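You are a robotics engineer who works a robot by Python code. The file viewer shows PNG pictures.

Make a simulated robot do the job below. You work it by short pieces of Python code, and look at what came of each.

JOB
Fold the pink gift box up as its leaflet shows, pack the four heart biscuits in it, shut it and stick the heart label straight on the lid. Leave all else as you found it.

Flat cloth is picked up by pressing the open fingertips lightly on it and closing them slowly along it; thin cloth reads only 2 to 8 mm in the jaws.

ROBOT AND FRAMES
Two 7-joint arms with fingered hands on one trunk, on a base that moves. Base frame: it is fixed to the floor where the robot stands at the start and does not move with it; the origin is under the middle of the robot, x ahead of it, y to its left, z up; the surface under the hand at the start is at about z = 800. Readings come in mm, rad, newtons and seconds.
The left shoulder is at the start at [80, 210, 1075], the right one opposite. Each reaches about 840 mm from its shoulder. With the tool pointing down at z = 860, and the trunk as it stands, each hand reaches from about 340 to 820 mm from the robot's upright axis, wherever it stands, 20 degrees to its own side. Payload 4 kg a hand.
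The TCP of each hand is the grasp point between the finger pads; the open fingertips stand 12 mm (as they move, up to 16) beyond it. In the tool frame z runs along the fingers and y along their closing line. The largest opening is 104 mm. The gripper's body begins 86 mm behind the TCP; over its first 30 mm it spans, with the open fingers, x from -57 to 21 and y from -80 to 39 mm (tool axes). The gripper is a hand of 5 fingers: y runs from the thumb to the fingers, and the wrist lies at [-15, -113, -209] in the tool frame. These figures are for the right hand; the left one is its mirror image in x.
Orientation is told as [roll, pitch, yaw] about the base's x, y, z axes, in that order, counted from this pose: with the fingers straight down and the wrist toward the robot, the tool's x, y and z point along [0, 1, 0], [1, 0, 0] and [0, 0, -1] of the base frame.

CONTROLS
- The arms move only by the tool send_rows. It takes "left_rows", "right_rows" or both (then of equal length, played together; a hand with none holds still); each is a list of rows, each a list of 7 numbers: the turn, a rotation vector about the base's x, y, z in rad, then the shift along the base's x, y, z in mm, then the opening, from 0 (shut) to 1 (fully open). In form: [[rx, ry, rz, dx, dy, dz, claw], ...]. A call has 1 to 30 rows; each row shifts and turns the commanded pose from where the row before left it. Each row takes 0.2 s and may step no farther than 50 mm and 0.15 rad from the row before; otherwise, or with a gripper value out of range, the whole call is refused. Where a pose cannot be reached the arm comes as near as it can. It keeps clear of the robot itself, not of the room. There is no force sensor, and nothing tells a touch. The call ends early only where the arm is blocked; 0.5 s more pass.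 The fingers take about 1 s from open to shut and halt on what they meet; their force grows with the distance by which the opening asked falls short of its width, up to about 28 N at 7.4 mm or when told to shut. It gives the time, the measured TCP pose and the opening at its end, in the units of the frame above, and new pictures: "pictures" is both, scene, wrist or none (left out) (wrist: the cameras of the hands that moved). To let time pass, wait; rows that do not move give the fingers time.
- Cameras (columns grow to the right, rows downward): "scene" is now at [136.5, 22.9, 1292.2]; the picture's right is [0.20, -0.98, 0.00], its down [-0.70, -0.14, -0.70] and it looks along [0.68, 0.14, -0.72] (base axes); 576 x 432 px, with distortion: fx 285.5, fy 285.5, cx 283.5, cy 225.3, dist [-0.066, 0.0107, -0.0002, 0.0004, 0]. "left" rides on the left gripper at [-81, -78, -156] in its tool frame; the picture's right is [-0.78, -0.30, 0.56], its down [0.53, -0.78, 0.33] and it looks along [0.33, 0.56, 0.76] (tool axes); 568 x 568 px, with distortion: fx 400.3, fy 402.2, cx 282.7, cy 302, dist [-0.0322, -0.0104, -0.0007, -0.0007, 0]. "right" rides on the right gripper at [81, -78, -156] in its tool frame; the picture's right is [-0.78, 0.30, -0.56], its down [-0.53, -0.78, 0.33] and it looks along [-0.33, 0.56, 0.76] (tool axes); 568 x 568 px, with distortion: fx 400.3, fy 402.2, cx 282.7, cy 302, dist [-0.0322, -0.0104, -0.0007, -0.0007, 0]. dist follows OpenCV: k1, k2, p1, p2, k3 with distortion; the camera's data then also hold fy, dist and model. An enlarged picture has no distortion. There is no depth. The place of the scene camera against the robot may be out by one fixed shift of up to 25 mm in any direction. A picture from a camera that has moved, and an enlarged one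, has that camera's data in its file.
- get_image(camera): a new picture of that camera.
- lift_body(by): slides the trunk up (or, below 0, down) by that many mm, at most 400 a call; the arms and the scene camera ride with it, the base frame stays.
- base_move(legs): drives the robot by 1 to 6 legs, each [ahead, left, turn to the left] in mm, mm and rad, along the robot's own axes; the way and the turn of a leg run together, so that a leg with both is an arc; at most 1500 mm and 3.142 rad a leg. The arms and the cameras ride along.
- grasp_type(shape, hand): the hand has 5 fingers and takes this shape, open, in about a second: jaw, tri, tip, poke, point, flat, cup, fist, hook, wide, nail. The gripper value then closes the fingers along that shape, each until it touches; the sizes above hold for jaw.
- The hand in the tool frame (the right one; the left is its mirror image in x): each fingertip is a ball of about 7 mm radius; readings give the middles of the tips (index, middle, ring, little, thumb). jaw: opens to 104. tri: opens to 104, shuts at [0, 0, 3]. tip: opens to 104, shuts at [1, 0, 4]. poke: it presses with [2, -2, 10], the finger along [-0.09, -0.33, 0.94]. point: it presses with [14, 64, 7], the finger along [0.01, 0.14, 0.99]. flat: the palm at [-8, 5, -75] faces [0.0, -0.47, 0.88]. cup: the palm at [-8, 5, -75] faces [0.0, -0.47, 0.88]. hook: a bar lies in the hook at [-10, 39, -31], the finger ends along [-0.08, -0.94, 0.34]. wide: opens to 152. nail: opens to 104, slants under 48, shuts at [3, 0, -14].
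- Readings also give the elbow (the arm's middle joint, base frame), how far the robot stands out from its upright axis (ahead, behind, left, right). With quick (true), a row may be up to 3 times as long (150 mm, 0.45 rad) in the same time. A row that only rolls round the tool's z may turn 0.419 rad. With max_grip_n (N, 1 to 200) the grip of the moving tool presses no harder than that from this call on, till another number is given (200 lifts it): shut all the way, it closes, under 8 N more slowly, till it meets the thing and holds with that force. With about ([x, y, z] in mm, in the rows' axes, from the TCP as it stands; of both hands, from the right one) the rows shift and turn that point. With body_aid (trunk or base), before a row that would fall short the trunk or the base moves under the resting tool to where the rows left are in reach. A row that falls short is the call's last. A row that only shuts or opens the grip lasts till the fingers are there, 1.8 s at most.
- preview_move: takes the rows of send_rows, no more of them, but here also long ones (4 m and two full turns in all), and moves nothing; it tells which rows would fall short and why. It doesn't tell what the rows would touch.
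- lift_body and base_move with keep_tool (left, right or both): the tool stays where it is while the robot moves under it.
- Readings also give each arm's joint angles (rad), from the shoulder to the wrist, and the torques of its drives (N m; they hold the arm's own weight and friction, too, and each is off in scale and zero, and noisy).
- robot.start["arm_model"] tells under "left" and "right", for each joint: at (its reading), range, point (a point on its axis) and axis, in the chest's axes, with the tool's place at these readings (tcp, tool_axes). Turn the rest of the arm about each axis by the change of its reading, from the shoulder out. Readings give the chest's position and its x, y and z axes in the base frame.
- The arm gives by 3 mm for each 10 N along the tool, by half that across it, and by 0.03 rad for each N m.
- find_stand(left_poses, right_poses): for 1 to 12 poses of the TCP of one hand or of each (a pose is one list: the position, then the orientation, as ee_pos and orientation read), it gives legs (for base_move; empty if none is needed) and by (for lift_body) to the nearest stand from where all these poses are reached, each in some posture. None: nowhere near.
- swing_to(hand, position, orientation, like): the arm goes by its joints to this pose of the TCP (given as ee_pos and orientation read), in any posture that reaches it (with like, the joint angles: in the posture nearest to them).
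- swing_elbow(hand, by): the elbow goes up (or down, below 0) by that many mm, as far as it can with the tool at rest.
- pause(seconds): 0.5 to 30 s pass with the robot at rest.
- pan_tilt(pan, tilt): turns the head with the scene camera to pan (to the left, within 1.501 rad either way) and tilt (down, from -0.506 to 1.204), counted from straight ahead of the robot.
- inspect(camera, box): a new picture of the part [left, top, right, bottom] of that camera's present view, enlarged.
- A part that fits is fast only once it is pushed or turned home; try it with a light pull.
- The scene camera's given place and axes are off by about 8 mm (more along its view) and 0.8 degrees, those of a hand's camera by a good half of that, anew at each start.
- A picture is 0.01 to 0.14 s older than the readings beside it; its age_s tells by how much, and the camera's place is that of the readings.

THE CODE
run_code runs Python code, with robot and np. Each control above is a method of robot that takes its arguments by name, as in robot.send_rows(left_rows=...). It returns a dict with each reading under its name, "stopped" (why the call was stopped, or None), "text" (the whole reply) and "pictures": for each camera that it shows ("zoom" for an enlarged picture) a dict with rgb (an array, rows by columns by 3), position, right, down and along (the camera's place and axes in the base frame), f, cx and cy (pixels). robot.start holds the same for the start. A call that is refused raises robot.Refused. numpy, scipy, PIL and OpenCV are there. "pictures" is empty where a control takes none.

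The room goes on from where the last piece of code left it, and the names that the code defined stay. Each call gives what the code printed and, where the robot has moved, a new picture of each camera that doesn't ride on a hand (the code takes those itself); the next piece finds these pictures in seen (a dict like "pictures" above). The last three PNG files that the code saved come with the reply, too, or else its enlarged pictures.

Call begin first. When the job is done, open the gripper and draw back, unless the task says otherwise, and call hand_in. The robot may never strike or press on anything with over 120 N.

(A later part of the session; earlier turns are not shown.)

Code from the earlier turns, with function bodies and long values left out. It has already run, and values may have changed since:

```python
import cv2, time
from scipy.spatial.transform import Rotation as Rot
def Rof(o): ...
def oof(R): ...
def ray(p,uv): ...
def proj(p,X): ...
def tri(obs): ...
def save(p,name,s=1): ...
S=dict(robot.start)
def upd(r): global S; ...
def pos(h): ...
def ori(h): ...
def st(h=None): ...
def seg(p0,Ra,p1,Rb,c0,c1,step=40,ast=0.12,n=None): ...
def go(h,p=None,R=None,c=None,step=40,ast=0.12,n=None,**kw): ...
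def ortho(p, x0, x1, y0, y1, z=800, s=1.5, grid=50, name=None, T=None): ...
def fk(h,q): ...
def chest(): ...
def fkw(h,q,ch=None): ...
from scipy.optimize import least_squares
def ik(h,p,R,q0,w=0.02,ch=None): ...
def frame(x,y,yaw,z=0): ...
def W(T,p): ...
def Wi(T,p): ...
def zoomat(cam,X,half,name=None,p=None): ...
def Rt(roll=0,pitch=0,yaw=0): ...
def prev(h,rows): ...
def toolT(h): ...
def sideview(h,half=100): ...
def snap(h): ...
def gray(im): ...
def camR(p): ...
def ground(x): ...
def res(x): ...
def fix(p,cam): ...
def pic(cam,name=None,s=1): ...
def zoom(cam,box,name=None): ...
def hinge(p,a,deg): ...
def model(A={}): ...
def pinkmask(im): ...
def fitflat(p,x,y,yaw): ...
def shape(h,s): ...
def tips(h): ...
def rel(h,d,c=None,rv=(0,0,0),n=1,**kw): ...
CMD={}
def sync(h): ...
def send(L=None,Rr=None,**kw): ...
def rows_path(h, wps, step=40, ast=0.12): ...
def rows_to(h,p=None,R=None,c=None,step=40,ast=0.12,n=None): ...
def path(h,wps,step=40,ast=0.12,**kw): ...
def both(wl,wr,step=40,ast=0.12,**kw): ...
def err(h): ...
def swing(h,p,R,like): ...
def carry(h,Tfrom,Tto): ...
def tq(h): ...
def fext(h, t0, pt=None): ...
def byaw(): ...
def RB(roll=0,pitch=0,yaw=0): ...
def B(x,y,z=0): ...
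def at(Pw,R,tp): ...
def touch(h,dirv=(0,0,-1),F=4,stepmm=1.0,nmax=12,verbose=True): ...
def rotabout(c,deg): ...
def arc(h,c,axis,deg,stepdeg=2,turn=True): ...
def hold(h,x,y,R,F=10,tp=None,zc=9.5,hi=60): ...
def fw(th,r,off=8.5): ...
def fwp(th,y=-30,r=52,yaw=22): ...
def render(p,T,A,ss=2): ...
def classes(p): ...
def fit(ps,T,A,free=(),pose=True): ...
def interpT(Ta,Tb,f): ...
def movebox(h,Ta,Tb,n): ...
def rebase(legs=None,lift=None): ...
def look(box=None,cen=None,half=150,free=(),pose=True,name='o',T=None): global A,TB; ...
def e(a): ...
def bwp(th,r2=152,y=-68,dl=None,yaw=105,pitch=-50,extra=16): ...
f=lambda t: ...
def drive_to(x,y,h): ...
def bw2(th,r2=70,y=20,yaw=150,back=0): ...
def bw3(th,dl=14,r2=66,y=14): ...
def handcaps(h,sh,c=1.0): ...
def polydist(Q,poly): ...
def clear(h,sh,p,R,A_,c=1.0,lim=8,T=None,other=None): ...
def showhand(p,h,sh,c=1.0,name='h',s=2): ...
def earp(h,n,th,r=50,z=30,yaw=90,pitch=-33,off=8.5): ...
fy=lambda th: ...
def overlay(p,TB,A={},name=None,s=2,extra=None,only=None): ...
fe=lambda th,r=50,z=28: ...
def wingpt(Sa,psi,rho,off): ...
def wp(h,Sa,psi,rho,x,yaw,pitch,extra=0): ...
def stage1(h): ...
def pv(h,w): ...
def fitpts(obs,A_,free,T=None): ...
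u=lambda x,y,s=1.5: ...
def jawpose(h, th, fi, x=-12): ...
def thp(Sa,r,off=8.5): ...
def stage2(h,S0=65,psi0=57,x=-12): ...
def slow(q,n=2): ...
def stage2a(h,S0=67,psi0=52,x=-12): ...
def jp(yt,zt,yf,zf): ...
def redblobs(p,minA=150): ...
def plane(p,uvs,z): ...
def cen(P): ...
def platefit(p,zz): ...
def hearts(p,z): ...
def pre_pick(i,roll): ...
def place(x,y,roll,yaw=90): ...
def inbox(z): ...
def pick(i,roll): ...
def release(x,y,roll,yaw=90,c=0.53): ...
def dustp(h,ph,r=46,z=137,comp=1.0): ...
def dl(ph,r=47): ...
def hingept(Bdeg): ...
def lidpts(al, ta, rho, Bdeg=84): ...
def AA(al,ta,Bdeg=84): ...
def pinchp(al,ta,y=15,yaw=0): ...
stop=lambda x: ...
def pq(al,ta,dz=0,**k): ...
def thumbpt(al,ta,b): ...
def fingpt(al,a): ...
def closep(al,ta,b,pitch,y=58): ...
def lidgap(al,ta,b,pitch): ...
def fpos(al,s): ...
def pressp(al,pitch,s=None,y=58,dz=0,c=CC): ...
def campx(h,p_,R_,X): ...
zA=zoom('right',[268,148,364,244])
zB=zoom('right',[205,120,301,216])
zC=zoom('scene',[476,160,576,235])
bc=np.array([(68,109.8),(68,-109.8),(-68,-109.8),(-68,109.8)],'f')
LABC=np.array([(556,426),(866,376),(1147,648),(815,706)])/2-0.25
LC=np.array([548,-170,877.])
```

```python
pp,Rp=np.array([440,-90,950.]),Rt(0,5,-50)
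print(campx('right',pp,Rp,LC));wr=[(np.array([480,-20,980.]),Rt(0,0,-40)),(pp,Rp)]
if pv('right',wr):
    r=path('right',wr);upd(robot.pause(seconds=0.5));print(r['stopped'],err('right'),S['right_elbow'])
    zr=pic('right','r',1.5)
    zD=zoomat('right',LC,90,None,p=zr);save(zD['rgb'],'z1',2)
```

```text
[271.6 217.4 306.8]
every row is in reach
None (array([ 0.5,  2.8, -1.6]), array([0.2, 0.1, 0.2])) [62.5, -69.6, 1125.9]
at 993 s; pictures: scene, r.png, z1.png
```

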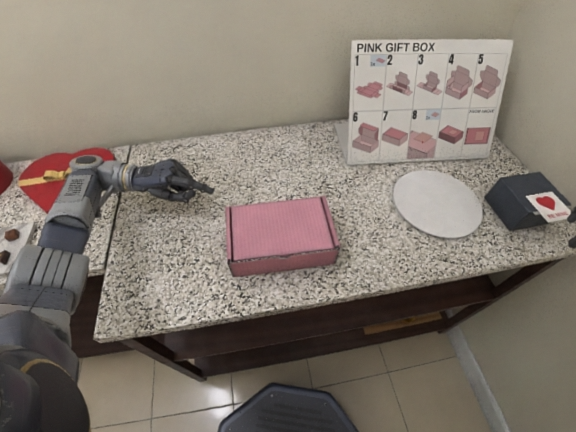

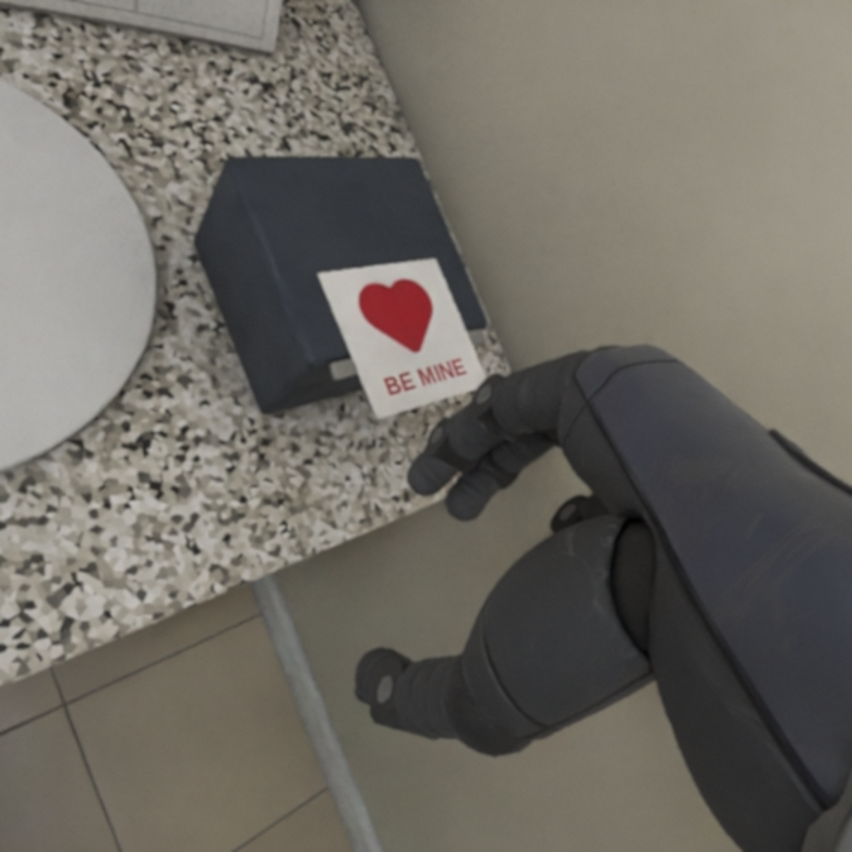

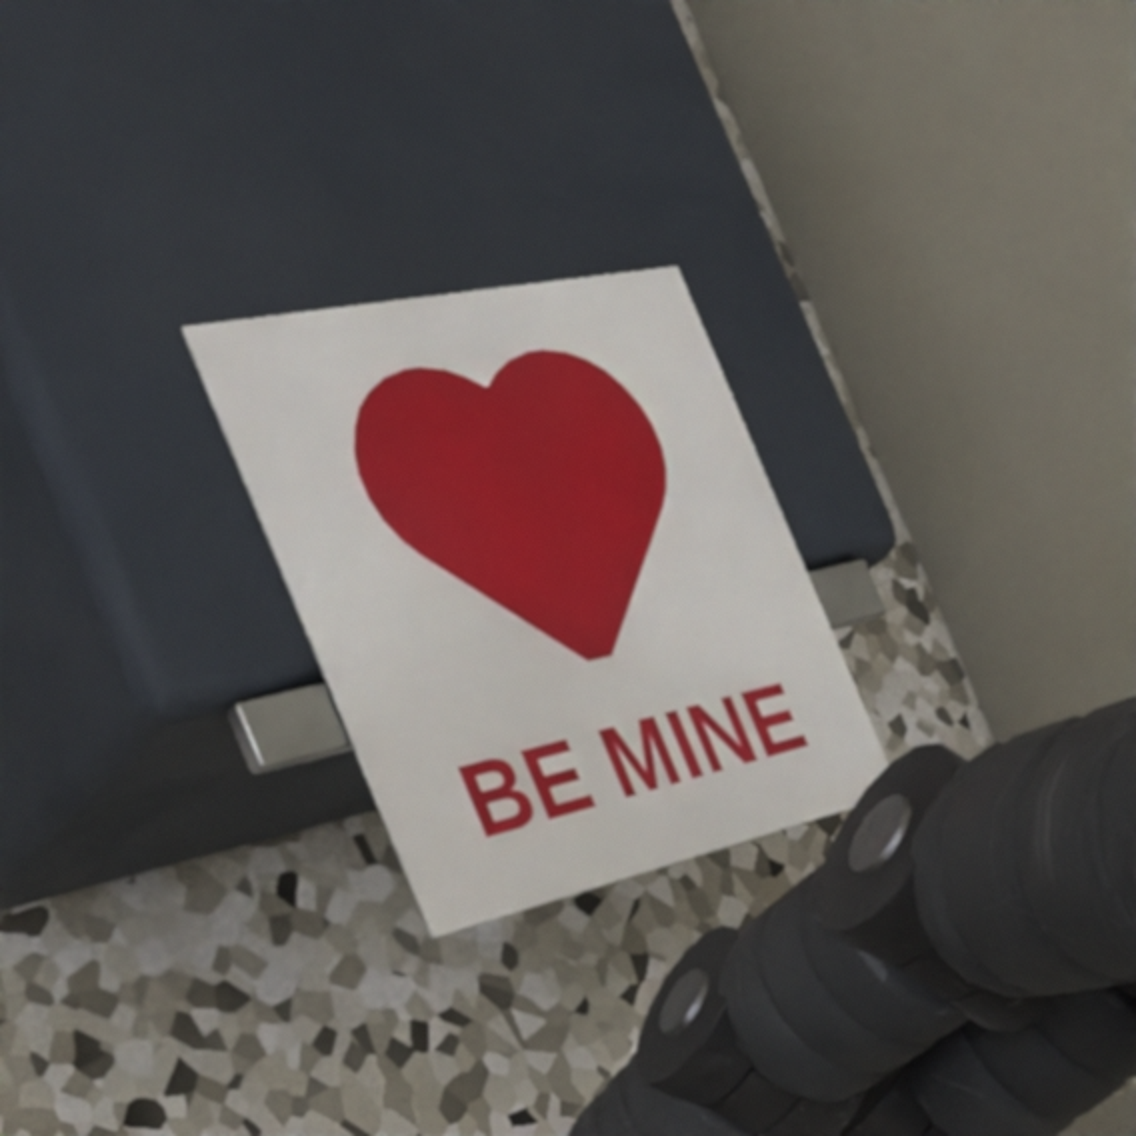

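```python
h2=lambda uv:np.array(uv,float)/2-0.25
for nm,a_,b_ in (('BL',(181,326),(556,426)),('BR',(679,265),(866,376)),('FL',(437,937),(815,706)),('lipFL',(255,772),(668,628)),('lipBL',(230,705),(645,596)),('lipFR',(886,612),(1097,551)),('notch',(488,388),(755,444))):
    print(nm,tri([(zD,h2(a_)),(zC,h2(b_))]))
for zz_ in (870,875,880):
    Q=plane(zD,h2([(181,326),(679,265),(437,937)]),zz_);print(zz_,Q,np.linalg.norm(Q[0]-Q[1]),np.linalg.norm(Q[0]-Q[2]))
```

```text
BL (array([ 581.5, -126.5,  878.2]), [1.2, 1.2])
BR (array([ 589.5, -201.4,  878.6]), [1.2, 1.2])
FL (array([ 506. , -134.1,  878.9]), [1.5, 1.5])
lipFL (array([ 528.5, -119.4,  876.6]), [1.4, 1.4])
lipBL (array([ 536.1, -118.3,  877.7]), [1.4, 1.4])
lipFR (array([ 537.5, -213.7,  881.6]), [1.2, 1.2])
notch (array([ 572.5, -164.9,  879. ]), [1.3, 1.3])
870 [[ 584.7 -131.6  870. ]
 [ 593.3 -209.7  870. ]
 [ 506.9 -140.7  870. ]] 78.63884060796262 78.36204208998686
875 [[ 581.9 -128.6  875. ]
 [ 590.4 -205.1  875. ]
 [ 505.7 -137.5  875. ]] 77.01831681323696 76.74722232880566
880 [[ 579.2 -125.6  880. ]
 [ 587.5 -200.5  880. ]
 [ 504.6 -134.3  880. ]] 75.39779301851134 75.13240256762448
at 993 s; pictures: none, as the robot has not moved
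```

```python
TL=frame(547,-169.4,np.radians(6.5),877.5)
def RLb(pitch,yaw=0,roll=0): return Rof(np.radians([roll,pitch,6.5+yaw]))
Rg=RLb(-86);pg=at(W(TL,[-27,0,0]),Rg,[0,0,3.5]);print(pg)
poses=[list(map(float,[*(pg+d_),*oof(Rg)])) for d_ in ([0,0,0],[-70,-8,0],[-60,0,80])]
print(robot.find_stand(right_poses=poses)['text'])
print(S['right_joint angles'],S['left_joint angles'],pos('left'))
```

```text
[ 516.7 -172.9  877.7]
legs: [[75.0, -75.0, 0.0]]
by: -100.0
[1.401, 1.51, -1.44, 1.695, 1.11, -1.333, 0.86] [0.789, 1.025, -0.805, 0.4, 2.025, -1.88, -1.887] [652.  622.  850.3]
at 993 s; pictures: scene
```

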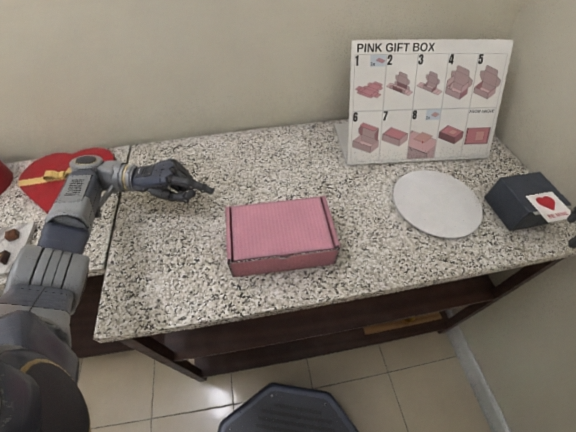

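```python
wr=[(np.array([400,120,1040.]),Rt(0,-20,0))]
wl=[(CMD['left'][0]+[0,0,110],),(np.array([450,640,1040.]),Rt(0,-25,-40))]
print(pv('right',wr),pv('left',wl))
r=path('right',wr);print(r['stopped'],S['right_elbow'])
r=path('left',wl);print(r['stopped'],S['left_elbow'],S['stands out'])
```

```text
every row is in reach
every row is in reach
True True
None [-30.4, -33.6, 1082.3]
None [205.4, 809.7, 902.5] [450.0, 270.0, 451.0, 563.0]
at 998 s; pictures: scene
```

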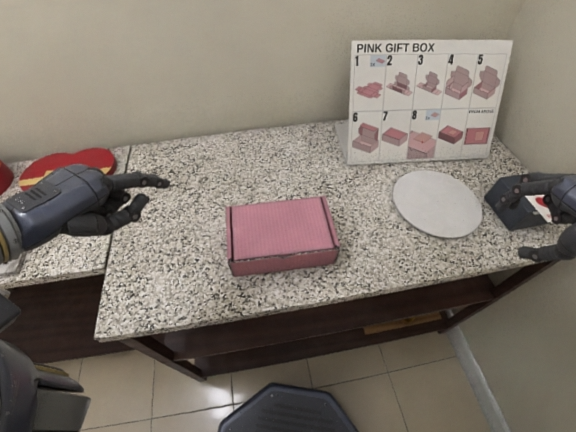

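```python
upd(robot.swing_elbow(hand='right',by=-150));print(S['right_elbow'],S['stands out'])
drive_to(0,285,0.0)
upd(robot.pan_tilt(pan=-0.2,tilt=0.8))
print(pos('left'),pos('right'),S['right_elbow'],S['left_elbow'],S['stands out'])
```

```text
[88.4, 16.2, 933.3] [450.0, 270.0, 453.0, 493.0]
[5.0, 294.2, -0.002] [6.1, 289.8, 1146.2]
[ 337.   559.5 1037.6] [ 397.6   37.2 1039.2] [120.3, -135.3, 938.1] [56.8, 671.7, 904.0] [450.0, 270.0, 453.0, 494.0]
at 1003 s; pictures: scene
```

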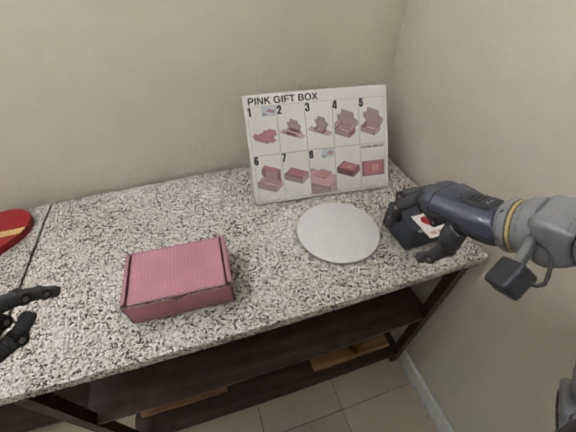

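```python
rebase(lift=-100)
lx=TL[:3,0].copy();ly_=TL[:3,1].copy()
wr=[(pg-lx*80+[0,60,70],RLb(-55),0.3),(pg-lx*70+[0,0,5],Rg,0.3)]
print(pv('right',wr+[(pg,Rg,0.3)]))
q_=np.array(S['right_joint angles'])
for p_,R_,_c in wr+[(pg,Rg,0)]:
    q_,e1,e2,pts=ik('right',p_,R_,q_);print(np.round(q_,2).tolist(),round(e1,1),pts[3],pts[5])
```

```text
[5.0, 294.3, -0.002] [7.0, 289.6, 1047.1]
every row is in reach
True
[1.54, 0.32, -0.5, 2.04, 1.42, -1.16, -0.76] 0.0 [ 75.9  -1.1 756.8] [ 204.  -163.5  974.9]
[1.39, 0.19, -0.35, 1.44, 2.23, -1.2, -1.76] 0.0 [ 83.9  38.2 748.8] [ 233.6 -220.1  784.3]
[1.2, 0.3, -0.38, 1.31, 2.34, -1.05, -1.92] 0.0 [101.9   9.7 754.5] [ 303.2 -212.2  779.2]
at 1005 s; pictures: scene
```

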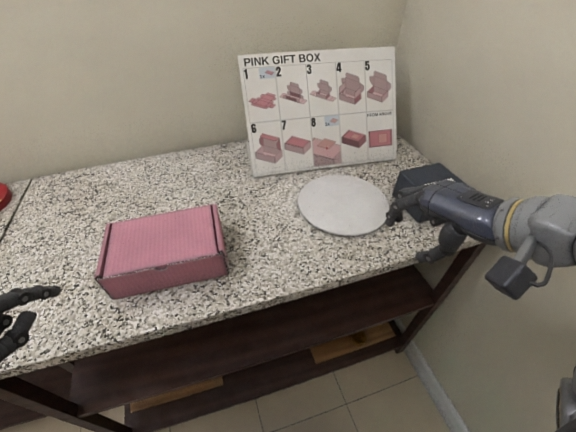

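```python
r=path('right',wr);upd(robot.pause(seconds=0.5));print(r['stopped'],err('right'),S['right_elbow'],S['stands out'],S['right_joint angles'])
zr=pic('right','r',1.5)
zE=zoomat('right',W(TL,[-15,0,0]),90,None,p=zr);save(zE['rgb'],'z1',2)
zF=zoomat('scene',W(TL,[-25,0,0]),60,None);save(zF['rgb'],'z2',2)
LQ=np.array([(38.1,38.1,0),(38.1,-38.1,0),(-38.1,-38.1,0),(-38.1,38.1,0)])
print((proj(zE,W(TL,LQ))+.25)*2,(proj(zF,W(TL,LQ))+.25)*2)
```

```text
None (array([ 1.2, -0.6,  0.2]), array([-0.3, -0.1, -0.1])) [80.8, 39.2, 750.4] [461.0, 270.0, 453.0, 557.0] [1.459, 0.204, -0.424, 1.431, 2.258, -1.201, -1.772]
Traceback (most recent call last):
  File "code156", line 6, in <module>
    print((proj(zE,W(TL,LQ))+.25)*2,(proj(zF,W(TL,LQ))+.25)*2)
                   ~^^^^^^^
  File "code11", line 4, in W
    def W(T,p): return T[:3,:3]@np.array(p,float)+T[:3,3]
                       ~~~~~~~~^~~~~~~~~~~~~~~~~~
ValueError: matmul: Input operand 1 has a mismatch in its core dimension 0, with gufunc signature (n?,k),(k,m?)->(n?,m?) (size 4 is different from 3)
at 1008 s; pictures: scene, r.png, z1.png, z2.png
```

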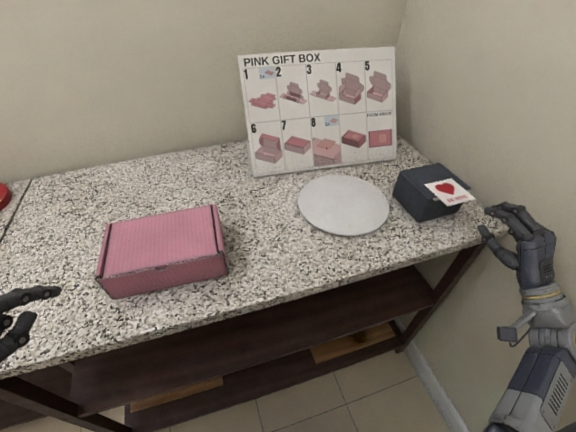

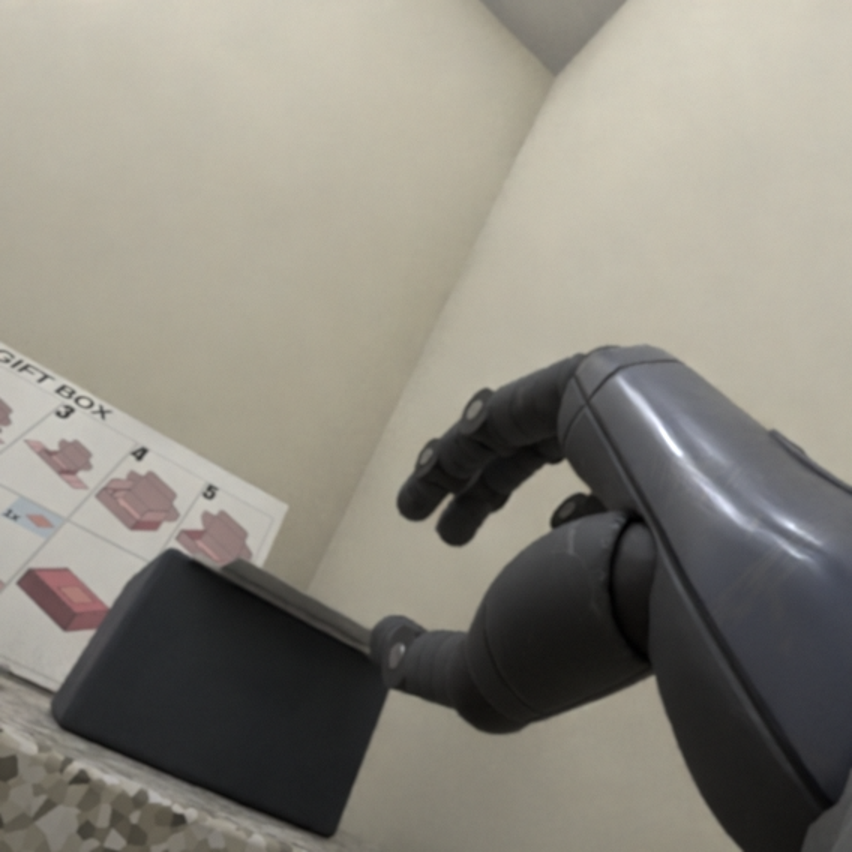

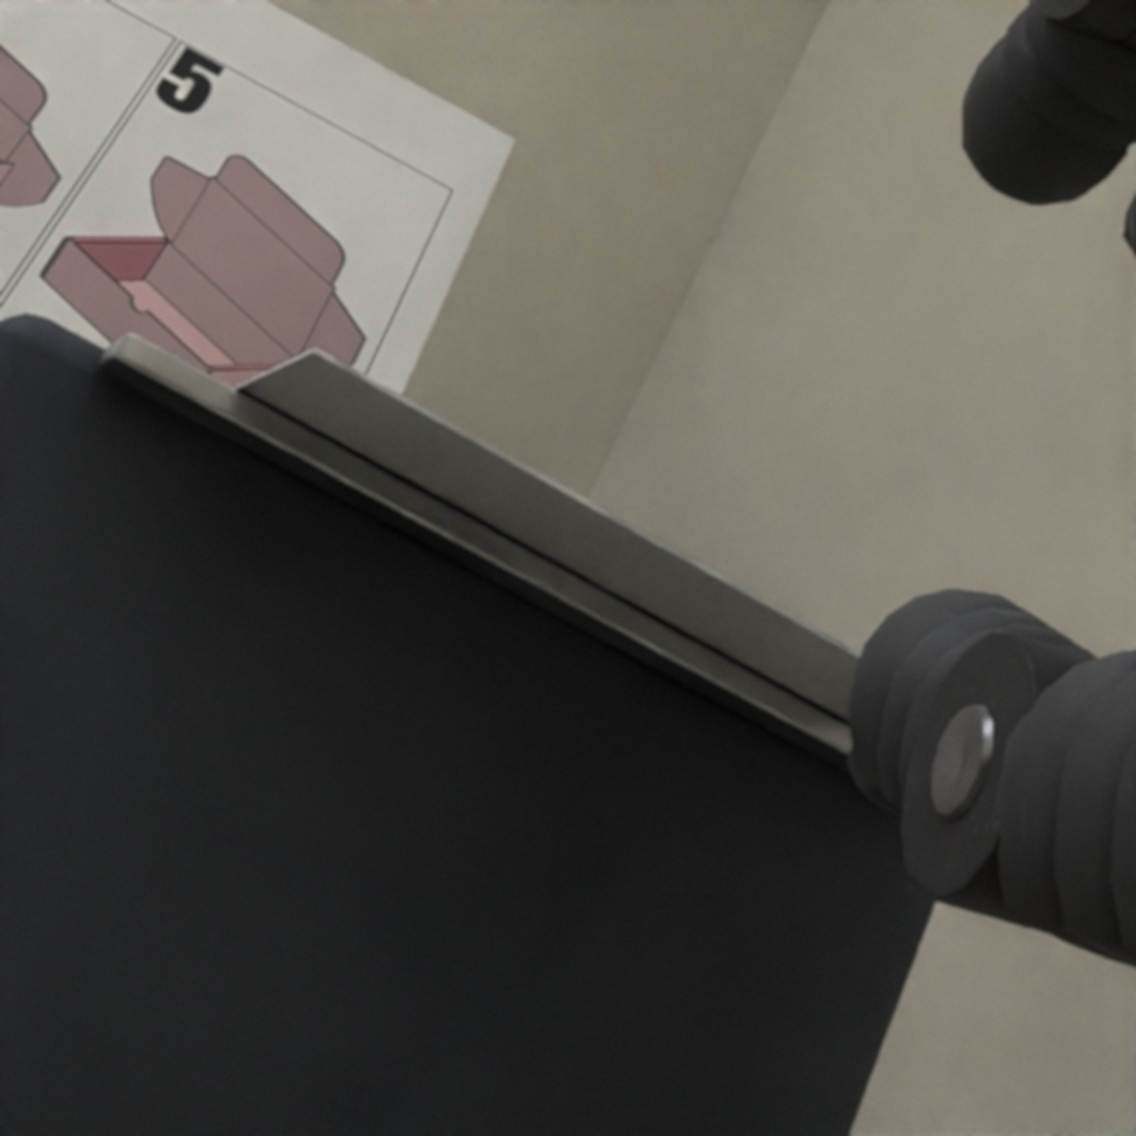

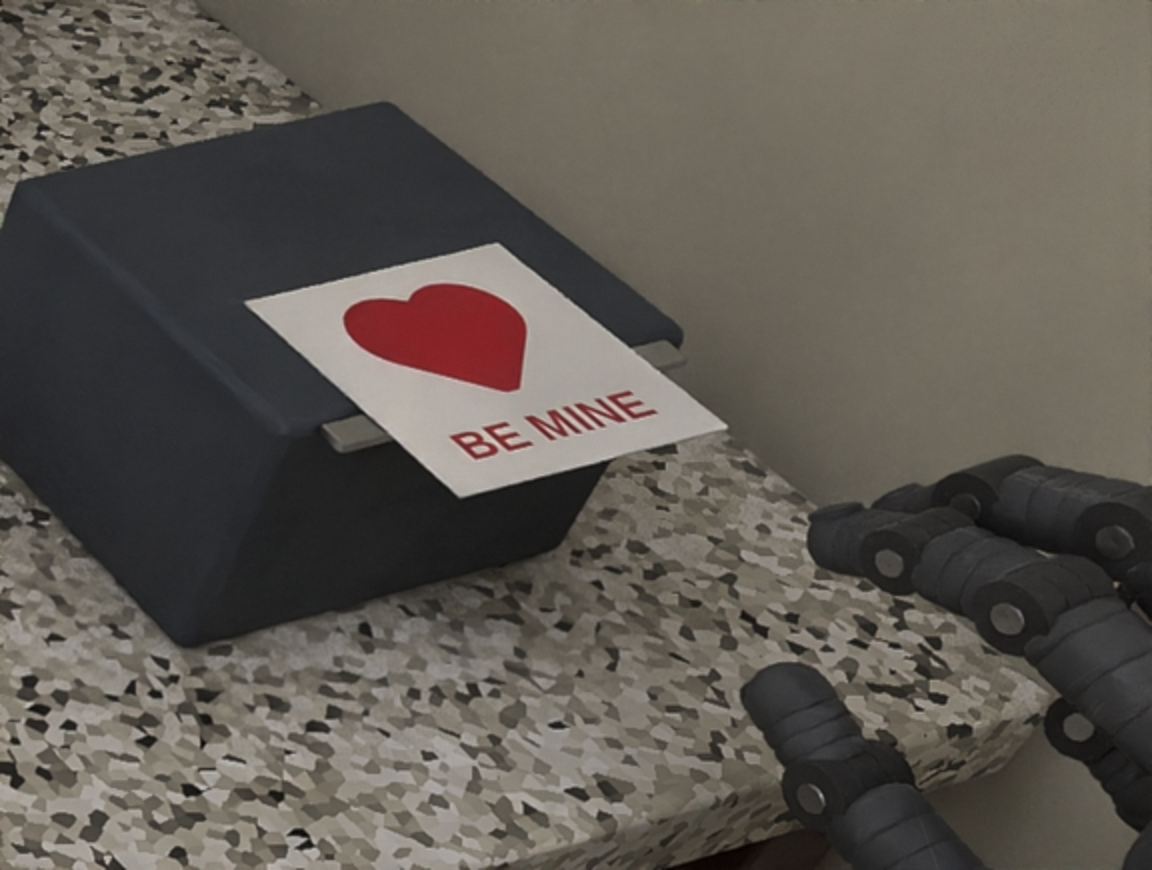

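```python
WW=lambda T,P:np.atleast_2d(P)@T[:3,:3].T+T[:3,3]
print(((proj(zE,WW(TL,LQ))+.25)*2).round(),((proj(zF,WW(TL,LQ))+.25)*2).round())
print(tri([(zE,h2((316,349))),(zF,h2((460,498)))]))
cF=h2([(244,301),(498,243),(728,427),(460,498)])
for zz_ in (874,877.5):
    Q=plane(zF,cF,zz_);print(Q,Q.mean(0),np.linalg.norm(Q-np.roll(Q,1,0),axis=1))
def ff(v):
    T=frame(v[0],v[1],v[2]/100,v[3]);P=WW(T,LQ)
    uv=proj(zE,P);d_=uv[2]-uv[3];d_/=np.linalg.norm(d_);q_=h2((858,655))-uv[3]
    return np.r_[(proj(zF,P)-cF).ravel()*0.5,(uv[3]-h2((316,349))),q_[0]*d_[1]-q_[1]*d_[0]]
s=least_squares(ff,[547,-169,11,877]);print(s.x,np.degrees(s.x[2]/100),s.fun)
```

```text
[[123. 442.]
 [671. 732.]
 [981. 717.]
 [321. 348.]] [[244. 317.]
 [498. 256.]
 [734. 443.]
 [464. 515.]]
(array([ 508.7, -136.3,  878.6]), [0.6, 0.6])
[[ 590.1 -134.4  874. ]
 [ 598.1 -210.7  874. ]
 [ 522.1 -218.7  874. ]
 [ 513.2 -142.2  874. ]] [ 555.9 -176.5  874. ] [77.4 76.7 76.4 77. ]
[[ 586.3 -130.7  877.5]
 [ 594.1 -206.3  877.5]
 [ 518.8 -214.2  877.5]
 [ 510.  -138.4  877.5]] [ 552.3 -172.4  877.5] [76.7 76.1 75.8 76.3]
[ 551.  -170.1   10.   878.2] 5.744446346660658 [-1.2  0.4 -0.7  0.5 -0.5  1.  -1.6  0.3  0.2  1.2 -1.7]
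at 1008 s; pictures: none, as the robot has not moved
```

```python
TL=frame(550.5,-170.5,np.radians(6.0),878.3);lx=TL[:3,0].copy();ly_=TL[:3,1].copy()
def RLb(pitch,yaw=0,roll=0): return Rof(np.radians([roll,pitch,6.0+yaw]))
Rg=RLb(-88);pg=at(W(TL,[-27,0,0]),Rg,[0,0,3.5])
r=path('right',[(pg-lx*35,Rg,0.2),(pg-lx*15,Rg,0.2,2),(pg,Rg,0.2,3)]);upd(robot.pause(seconds=0.5));print(r['stopped'],err('right'))
tp_=np.array(S['right_fingertips'])@ori('right').T+pos('right');print([Wi(TL,t_) for t_ in tp_[[0,1,4]]])
zr=pic('right')
zE=zoomat('right',W(TL,[-25,0,0]),110,None,p=zr);save(zE['rgb'],'z1',2)
zF=zoomat('scene',W(TL,[-25,0,0]),60,None);save(zF['rgb'],'z2',2)
```

```text
None (array([-1.5, -0.7,  0.9]), array([-0. ,  0.2, -0.2]))
[array([-27.1,   7.9,  17.4]), array([-27.1, -10. ,  19.1]), array([-29.5,  -0.7, -17.1])]
at 1010 s; pictures: scene, z1.png, z2.png
```

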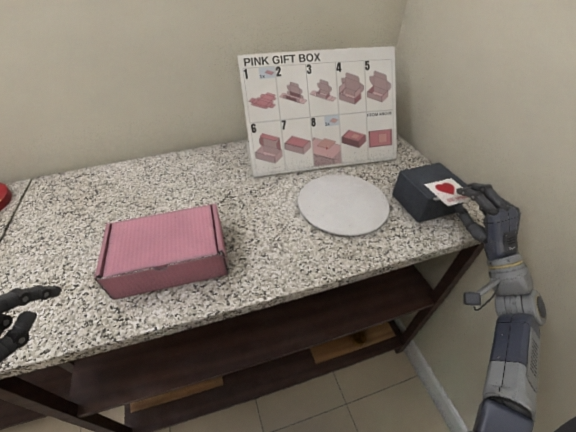

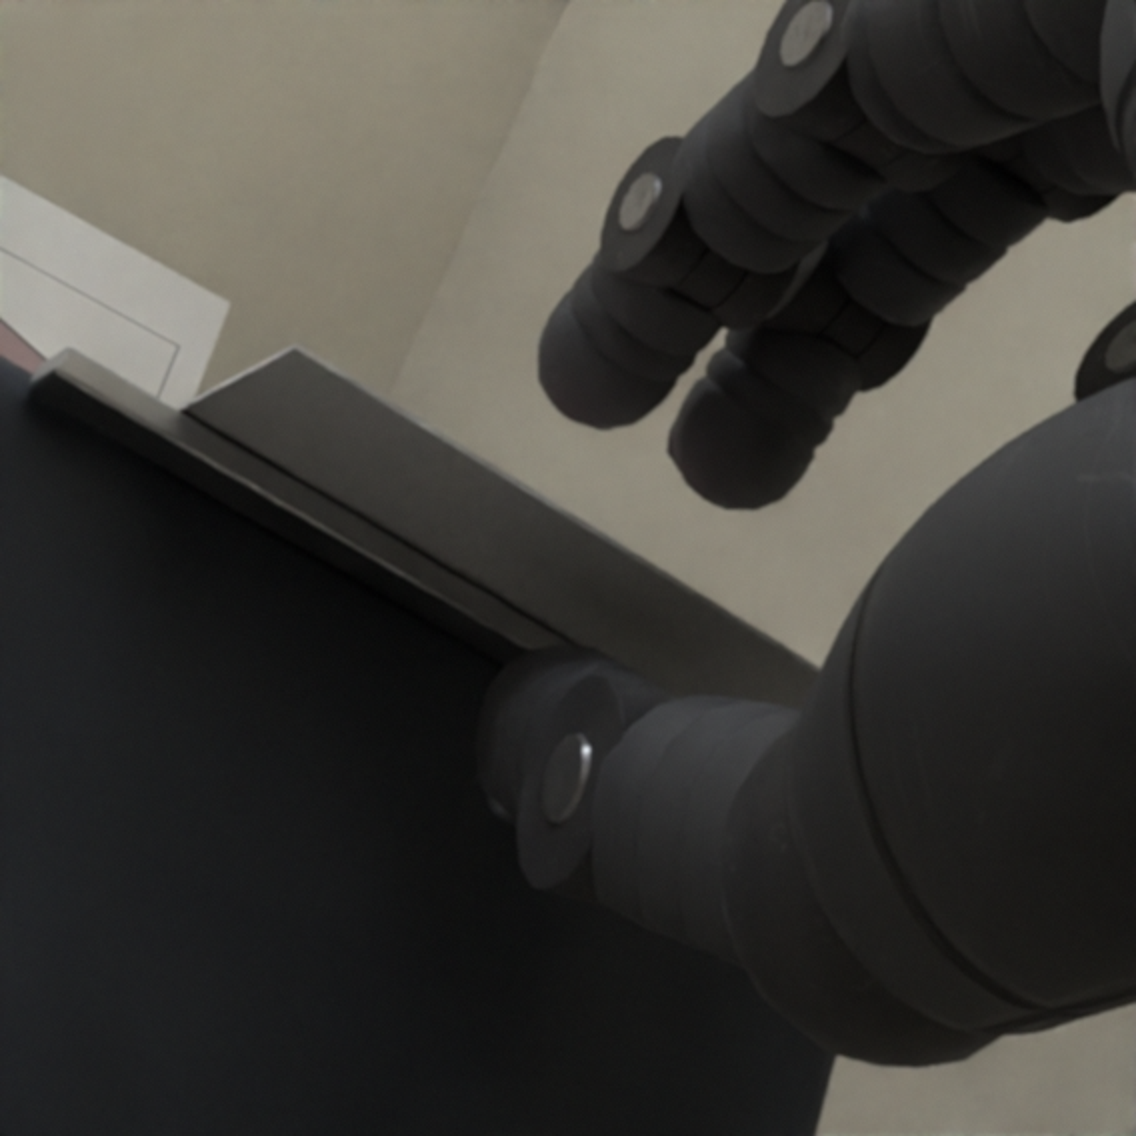

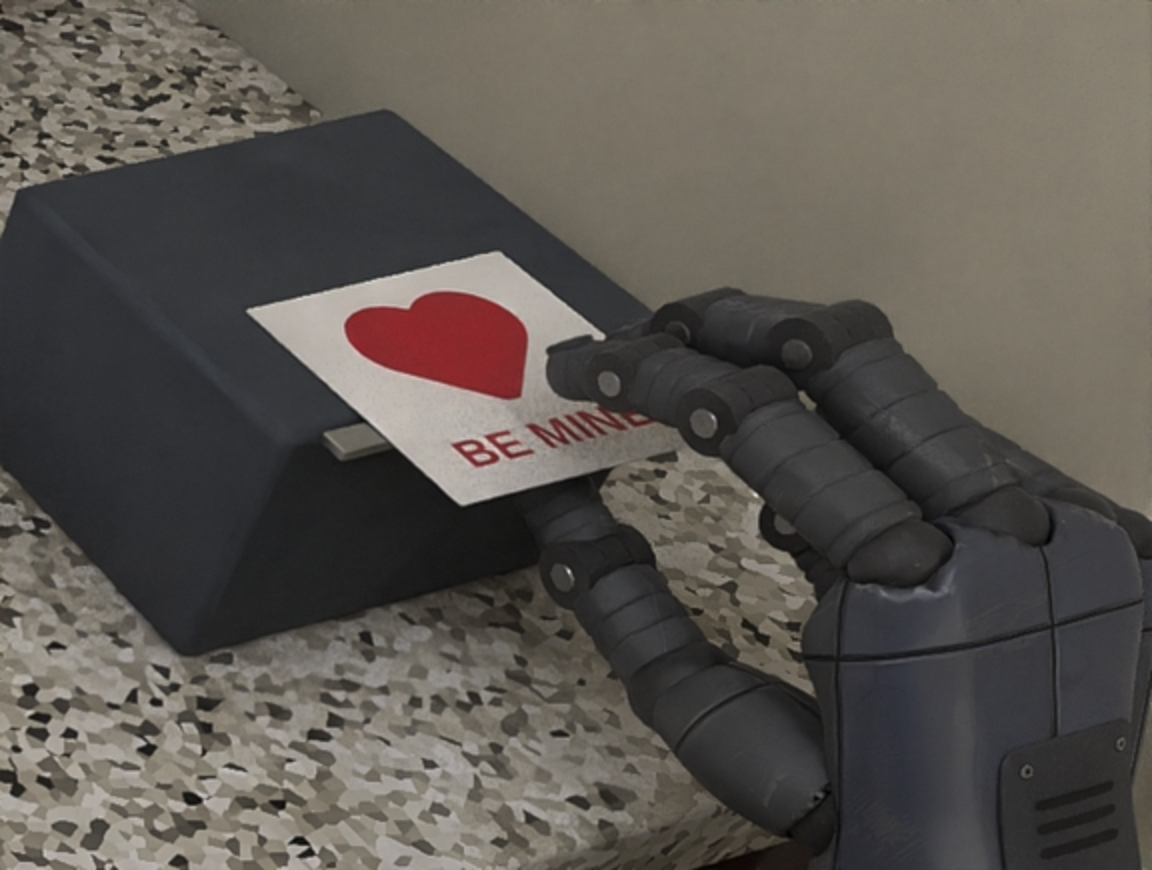

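```python
r=go('right',pg+lx*2,Rg,0.2,n=1)
r=go('right',c=0.07,n=3,max_grip_n=8);upd(robot.pause(seconds=0.5))
tp_=np.array(S['right_fingertips'])@ori('right').T+pos('right');print([Wi(TL,t_) for t_ in tp_[[0,1,4]]])
zE=zoomat('right',W(TL,[-25,0,0]),110,None);save(zE['rgb'],'z0',1.5)
r=go('right',c=0.0,n=3,max_grip_n=8);r=go('right',c=0.0,n=4);upd(robot.pause(seconds=0.5))
tp_=np.array(S['right_fingertips'])@ori('right').T+pos('right');print([Wi(TL,t_) for t_ in tp_[[0,1,4]]],S['right_finger_gap'],err('right'))
zE=zoomat('right',W(TL,[-25,0,0]),110,None);save(zE['rgb'],'z1',1.5)
zF=zoomat('scene',W(TL,[-25,0,0]),60,None);save(zF['rgb'],'z2',2)
```

```text
[array([-25.8,   7.6,   9.4]), array([-27.3,  -8.3,  10.4]), array([-28.6,  -0.6,  -6.3])]
[array([-27.2,   7.3,   6.8]), array([-26.5,  -9.9,   7.4]), array([-29. ,  -1. ,  -3.5])] 1.5 (array([-2. , -1. ,  0.9]), array([-0. ,  0.1, -0.2]))
at 1017 s; pictures: scene, z0.png, z1.png, z2.png
```

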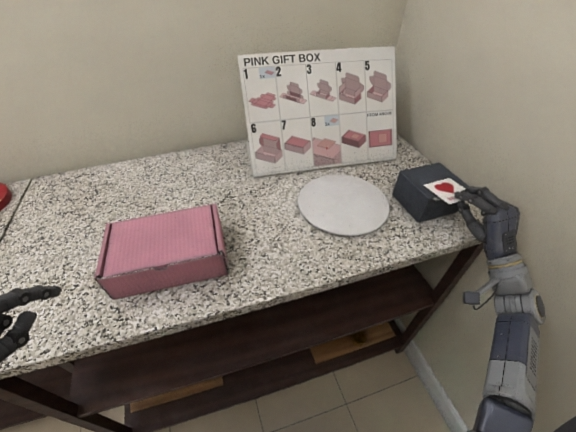

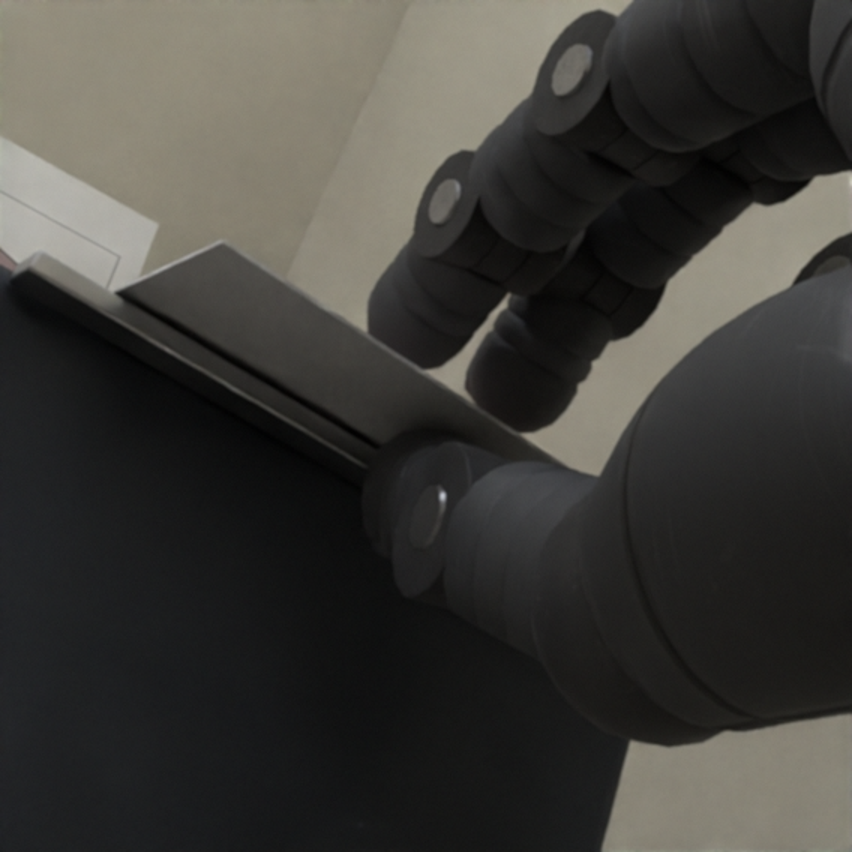

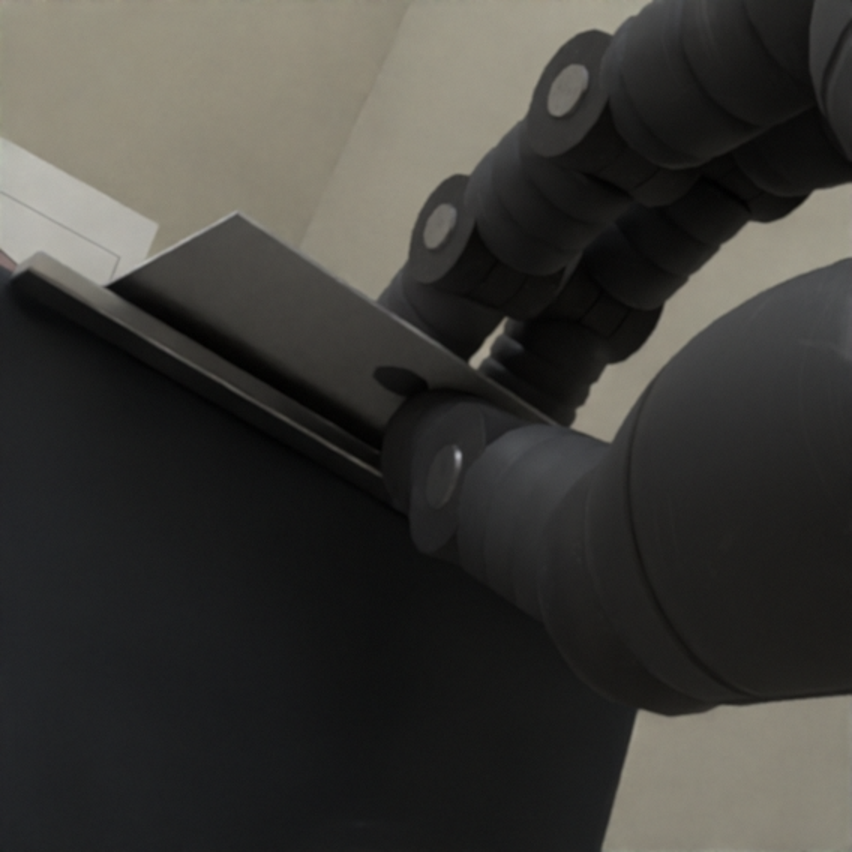

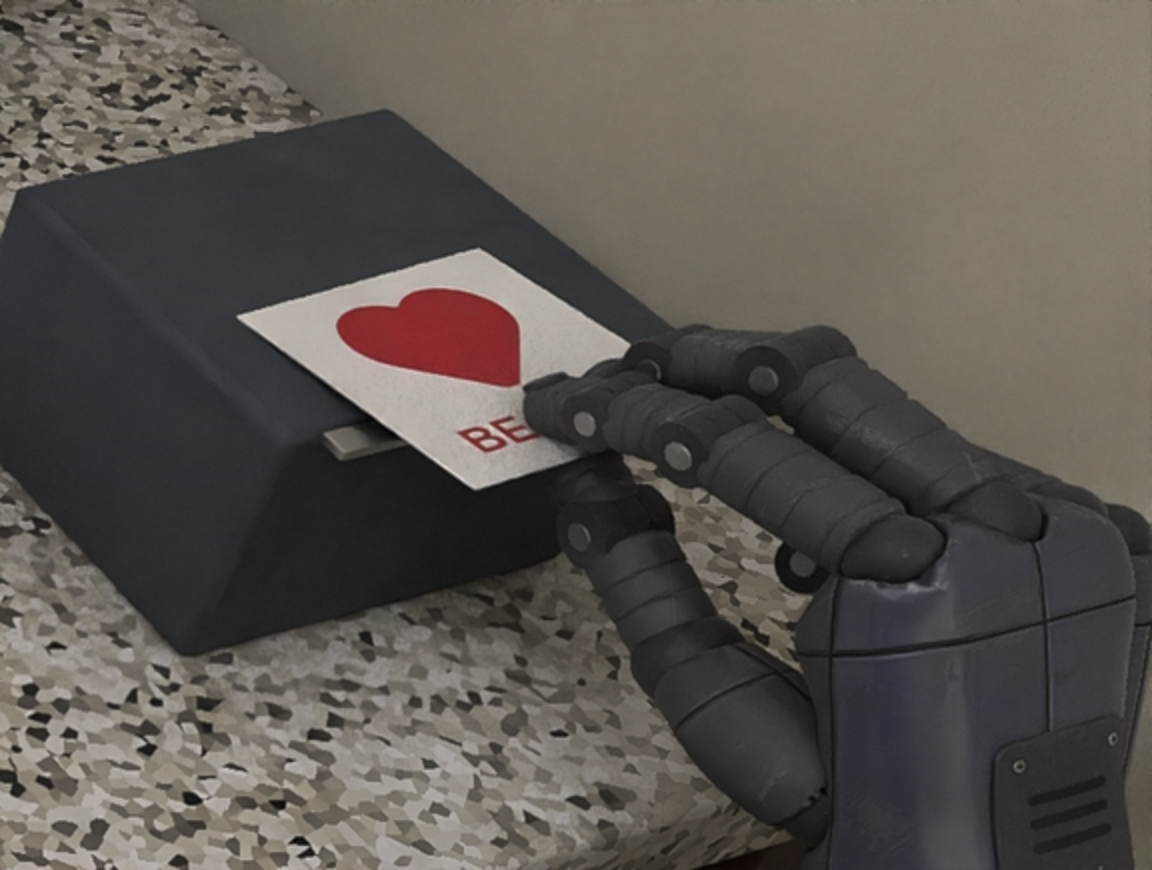

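```python
r=go('right',CMD['right'][0]+[0,0,8],n=3);r=go('right',CMD['right'][0]+[0,0,22]-lx*10,n=4);upd(robot.pause(seconds=0.5))
print(S['right_fingertips'],S['right_finger_gap'],err('right'))
zr=pic('right','r',1.5)
zF=zoomat('scene',pos('right')+lx*20,60,None);save(zF['rgb'],'z2',2)
```

```text
[[8.1, 5.9, 3.1], [-9.1, 6.5, 3.8], [-24.8, -4.6, -65.1], [-37.0, -6.6, -69.9], [-0.2, -4.4, 1.7]] 1.5 (array([-2.4, -1.9, -0.7]), array([-0. ,  0.1, -0.2]))
at 1020 s; pictures: scene, r.png, z2.png
```

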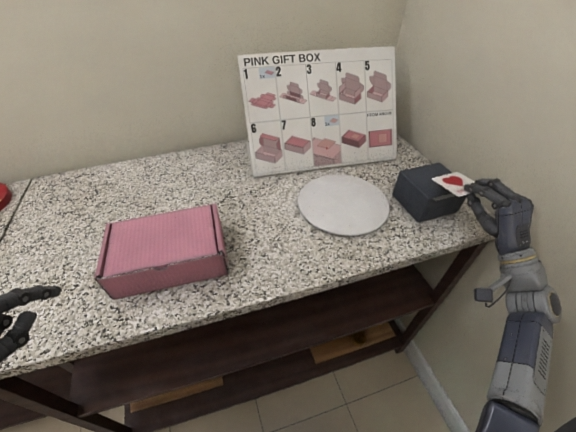

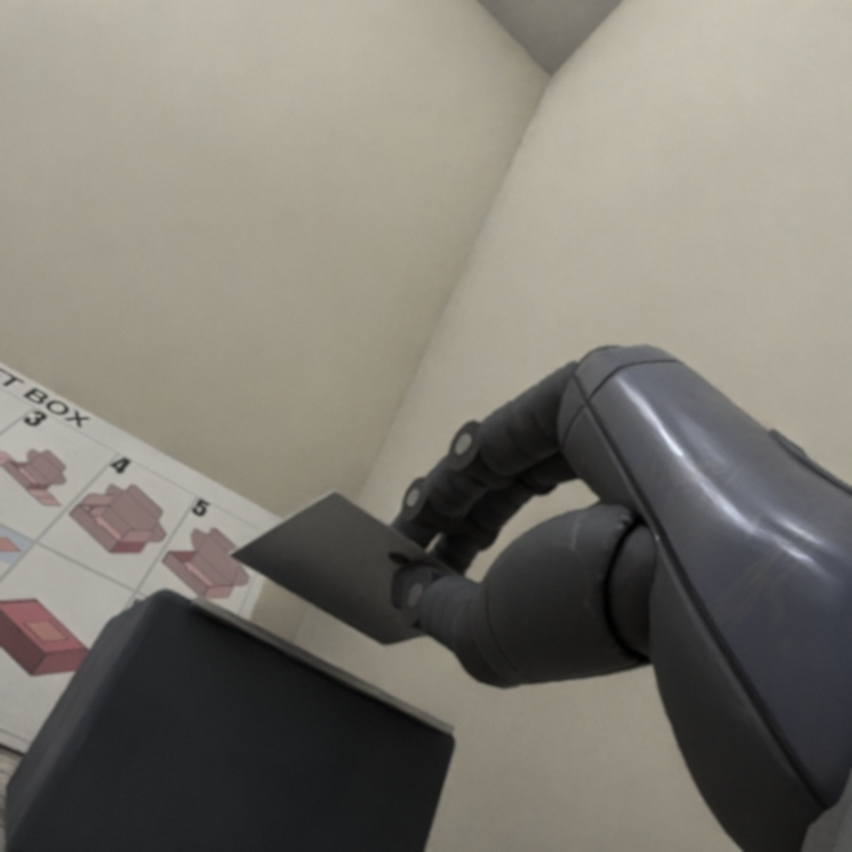

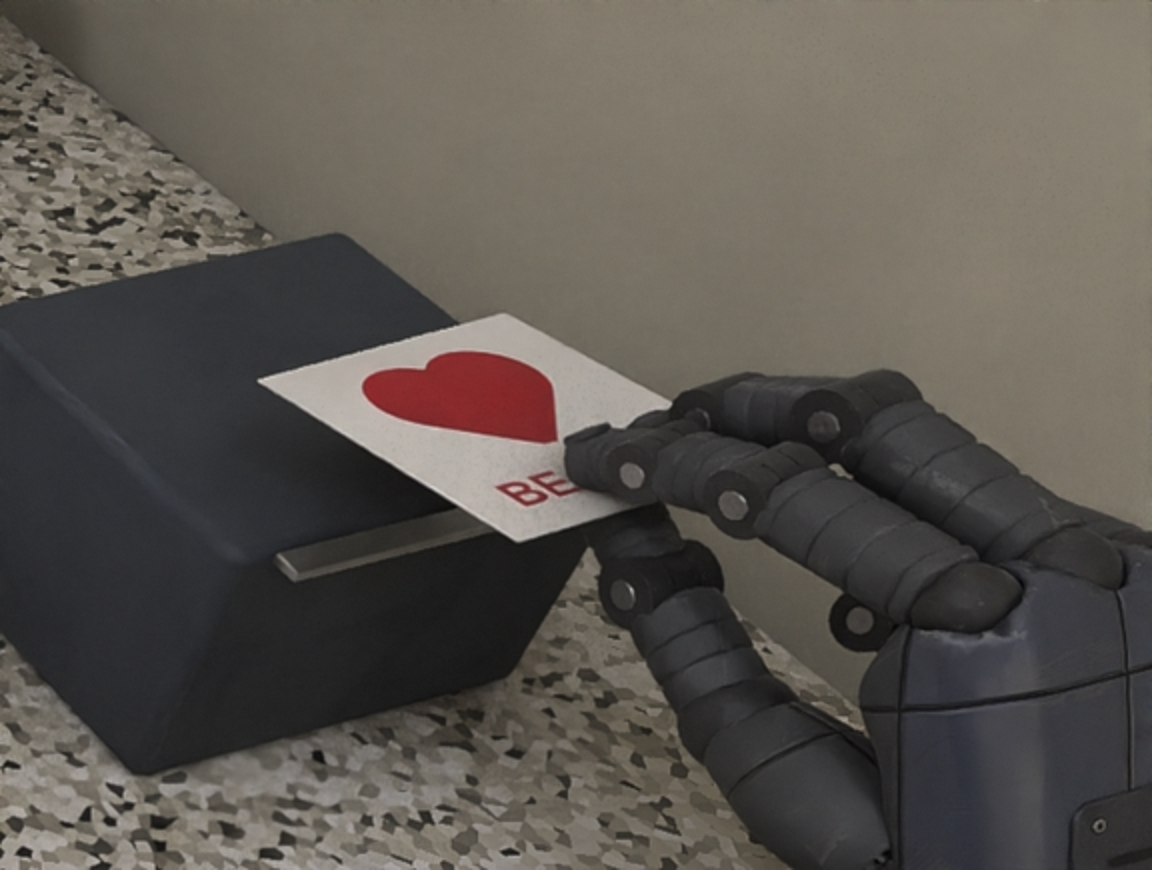

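```python
def T4(R_,p_):
    T=np.eye(4);T[:3,:3]=R_;T[:3,3]=p_;return T
def fitlab(obs,T):
    def un(v): return T4(Rot.from_rotvec(v[3:]/50).as_matrix()@T[:3,:3],T[:3,3]+v[:3])
    def f(v):
        P=WW(un(v),LQ);return np.concatenate([(proj(p_,P[i_])[0]-np.array(uv_))*w_ for p_,i_,uv_,w_ in obs])
    s=least_squares(f,np.zeros(6));print('res',s.fun.round(1));return un(s.x)
def desc(T): return T[:3,3].round(1),np.degrees(Rot.from_matrix(T[:3,:3]).as_euler('xyz')).round(1)
zE=zoom('right',[130,300,300,470]);save(zE['rgb'],'z1',2)
T_l=fitlab([(zr,3,np.array((335,491))/1.5,1),(zr,0,np.array((231,555))/1.5,1),(zr,1,np.array((384,645))/1.5,1),(zF,0,h2((257,380)),.2),(zF,1,h2((505,313)),.2),(zF,3,h2((518,542)),.2)],frame(540,-170,0.15,908))
print(desc(T_l))
TH=T4(ori('right'),pos('right'));HL=np.linalg.inv(TH)@T_l;print(WW(HL,LQ),Wi(T_l,pos('right')))
```

```text
res [ 0.   0.   0.   0.   0.  -0.  -0.1 -0.1  0.   0.2 -0.1 -0. ]
(array([ 541.1, -170.9,  907.3]), array([0.7, 6.6, 9. ]))
[[ 42.5  -1.8  67.5]
 [-33.6  -2.6  71.7]
 [-37.8   3.4  -4.1]
 [ 38.3   4.2  -8.3]] [-31.6  -0.6  -3.3]
at 1020 s; pictures: z1.png
```

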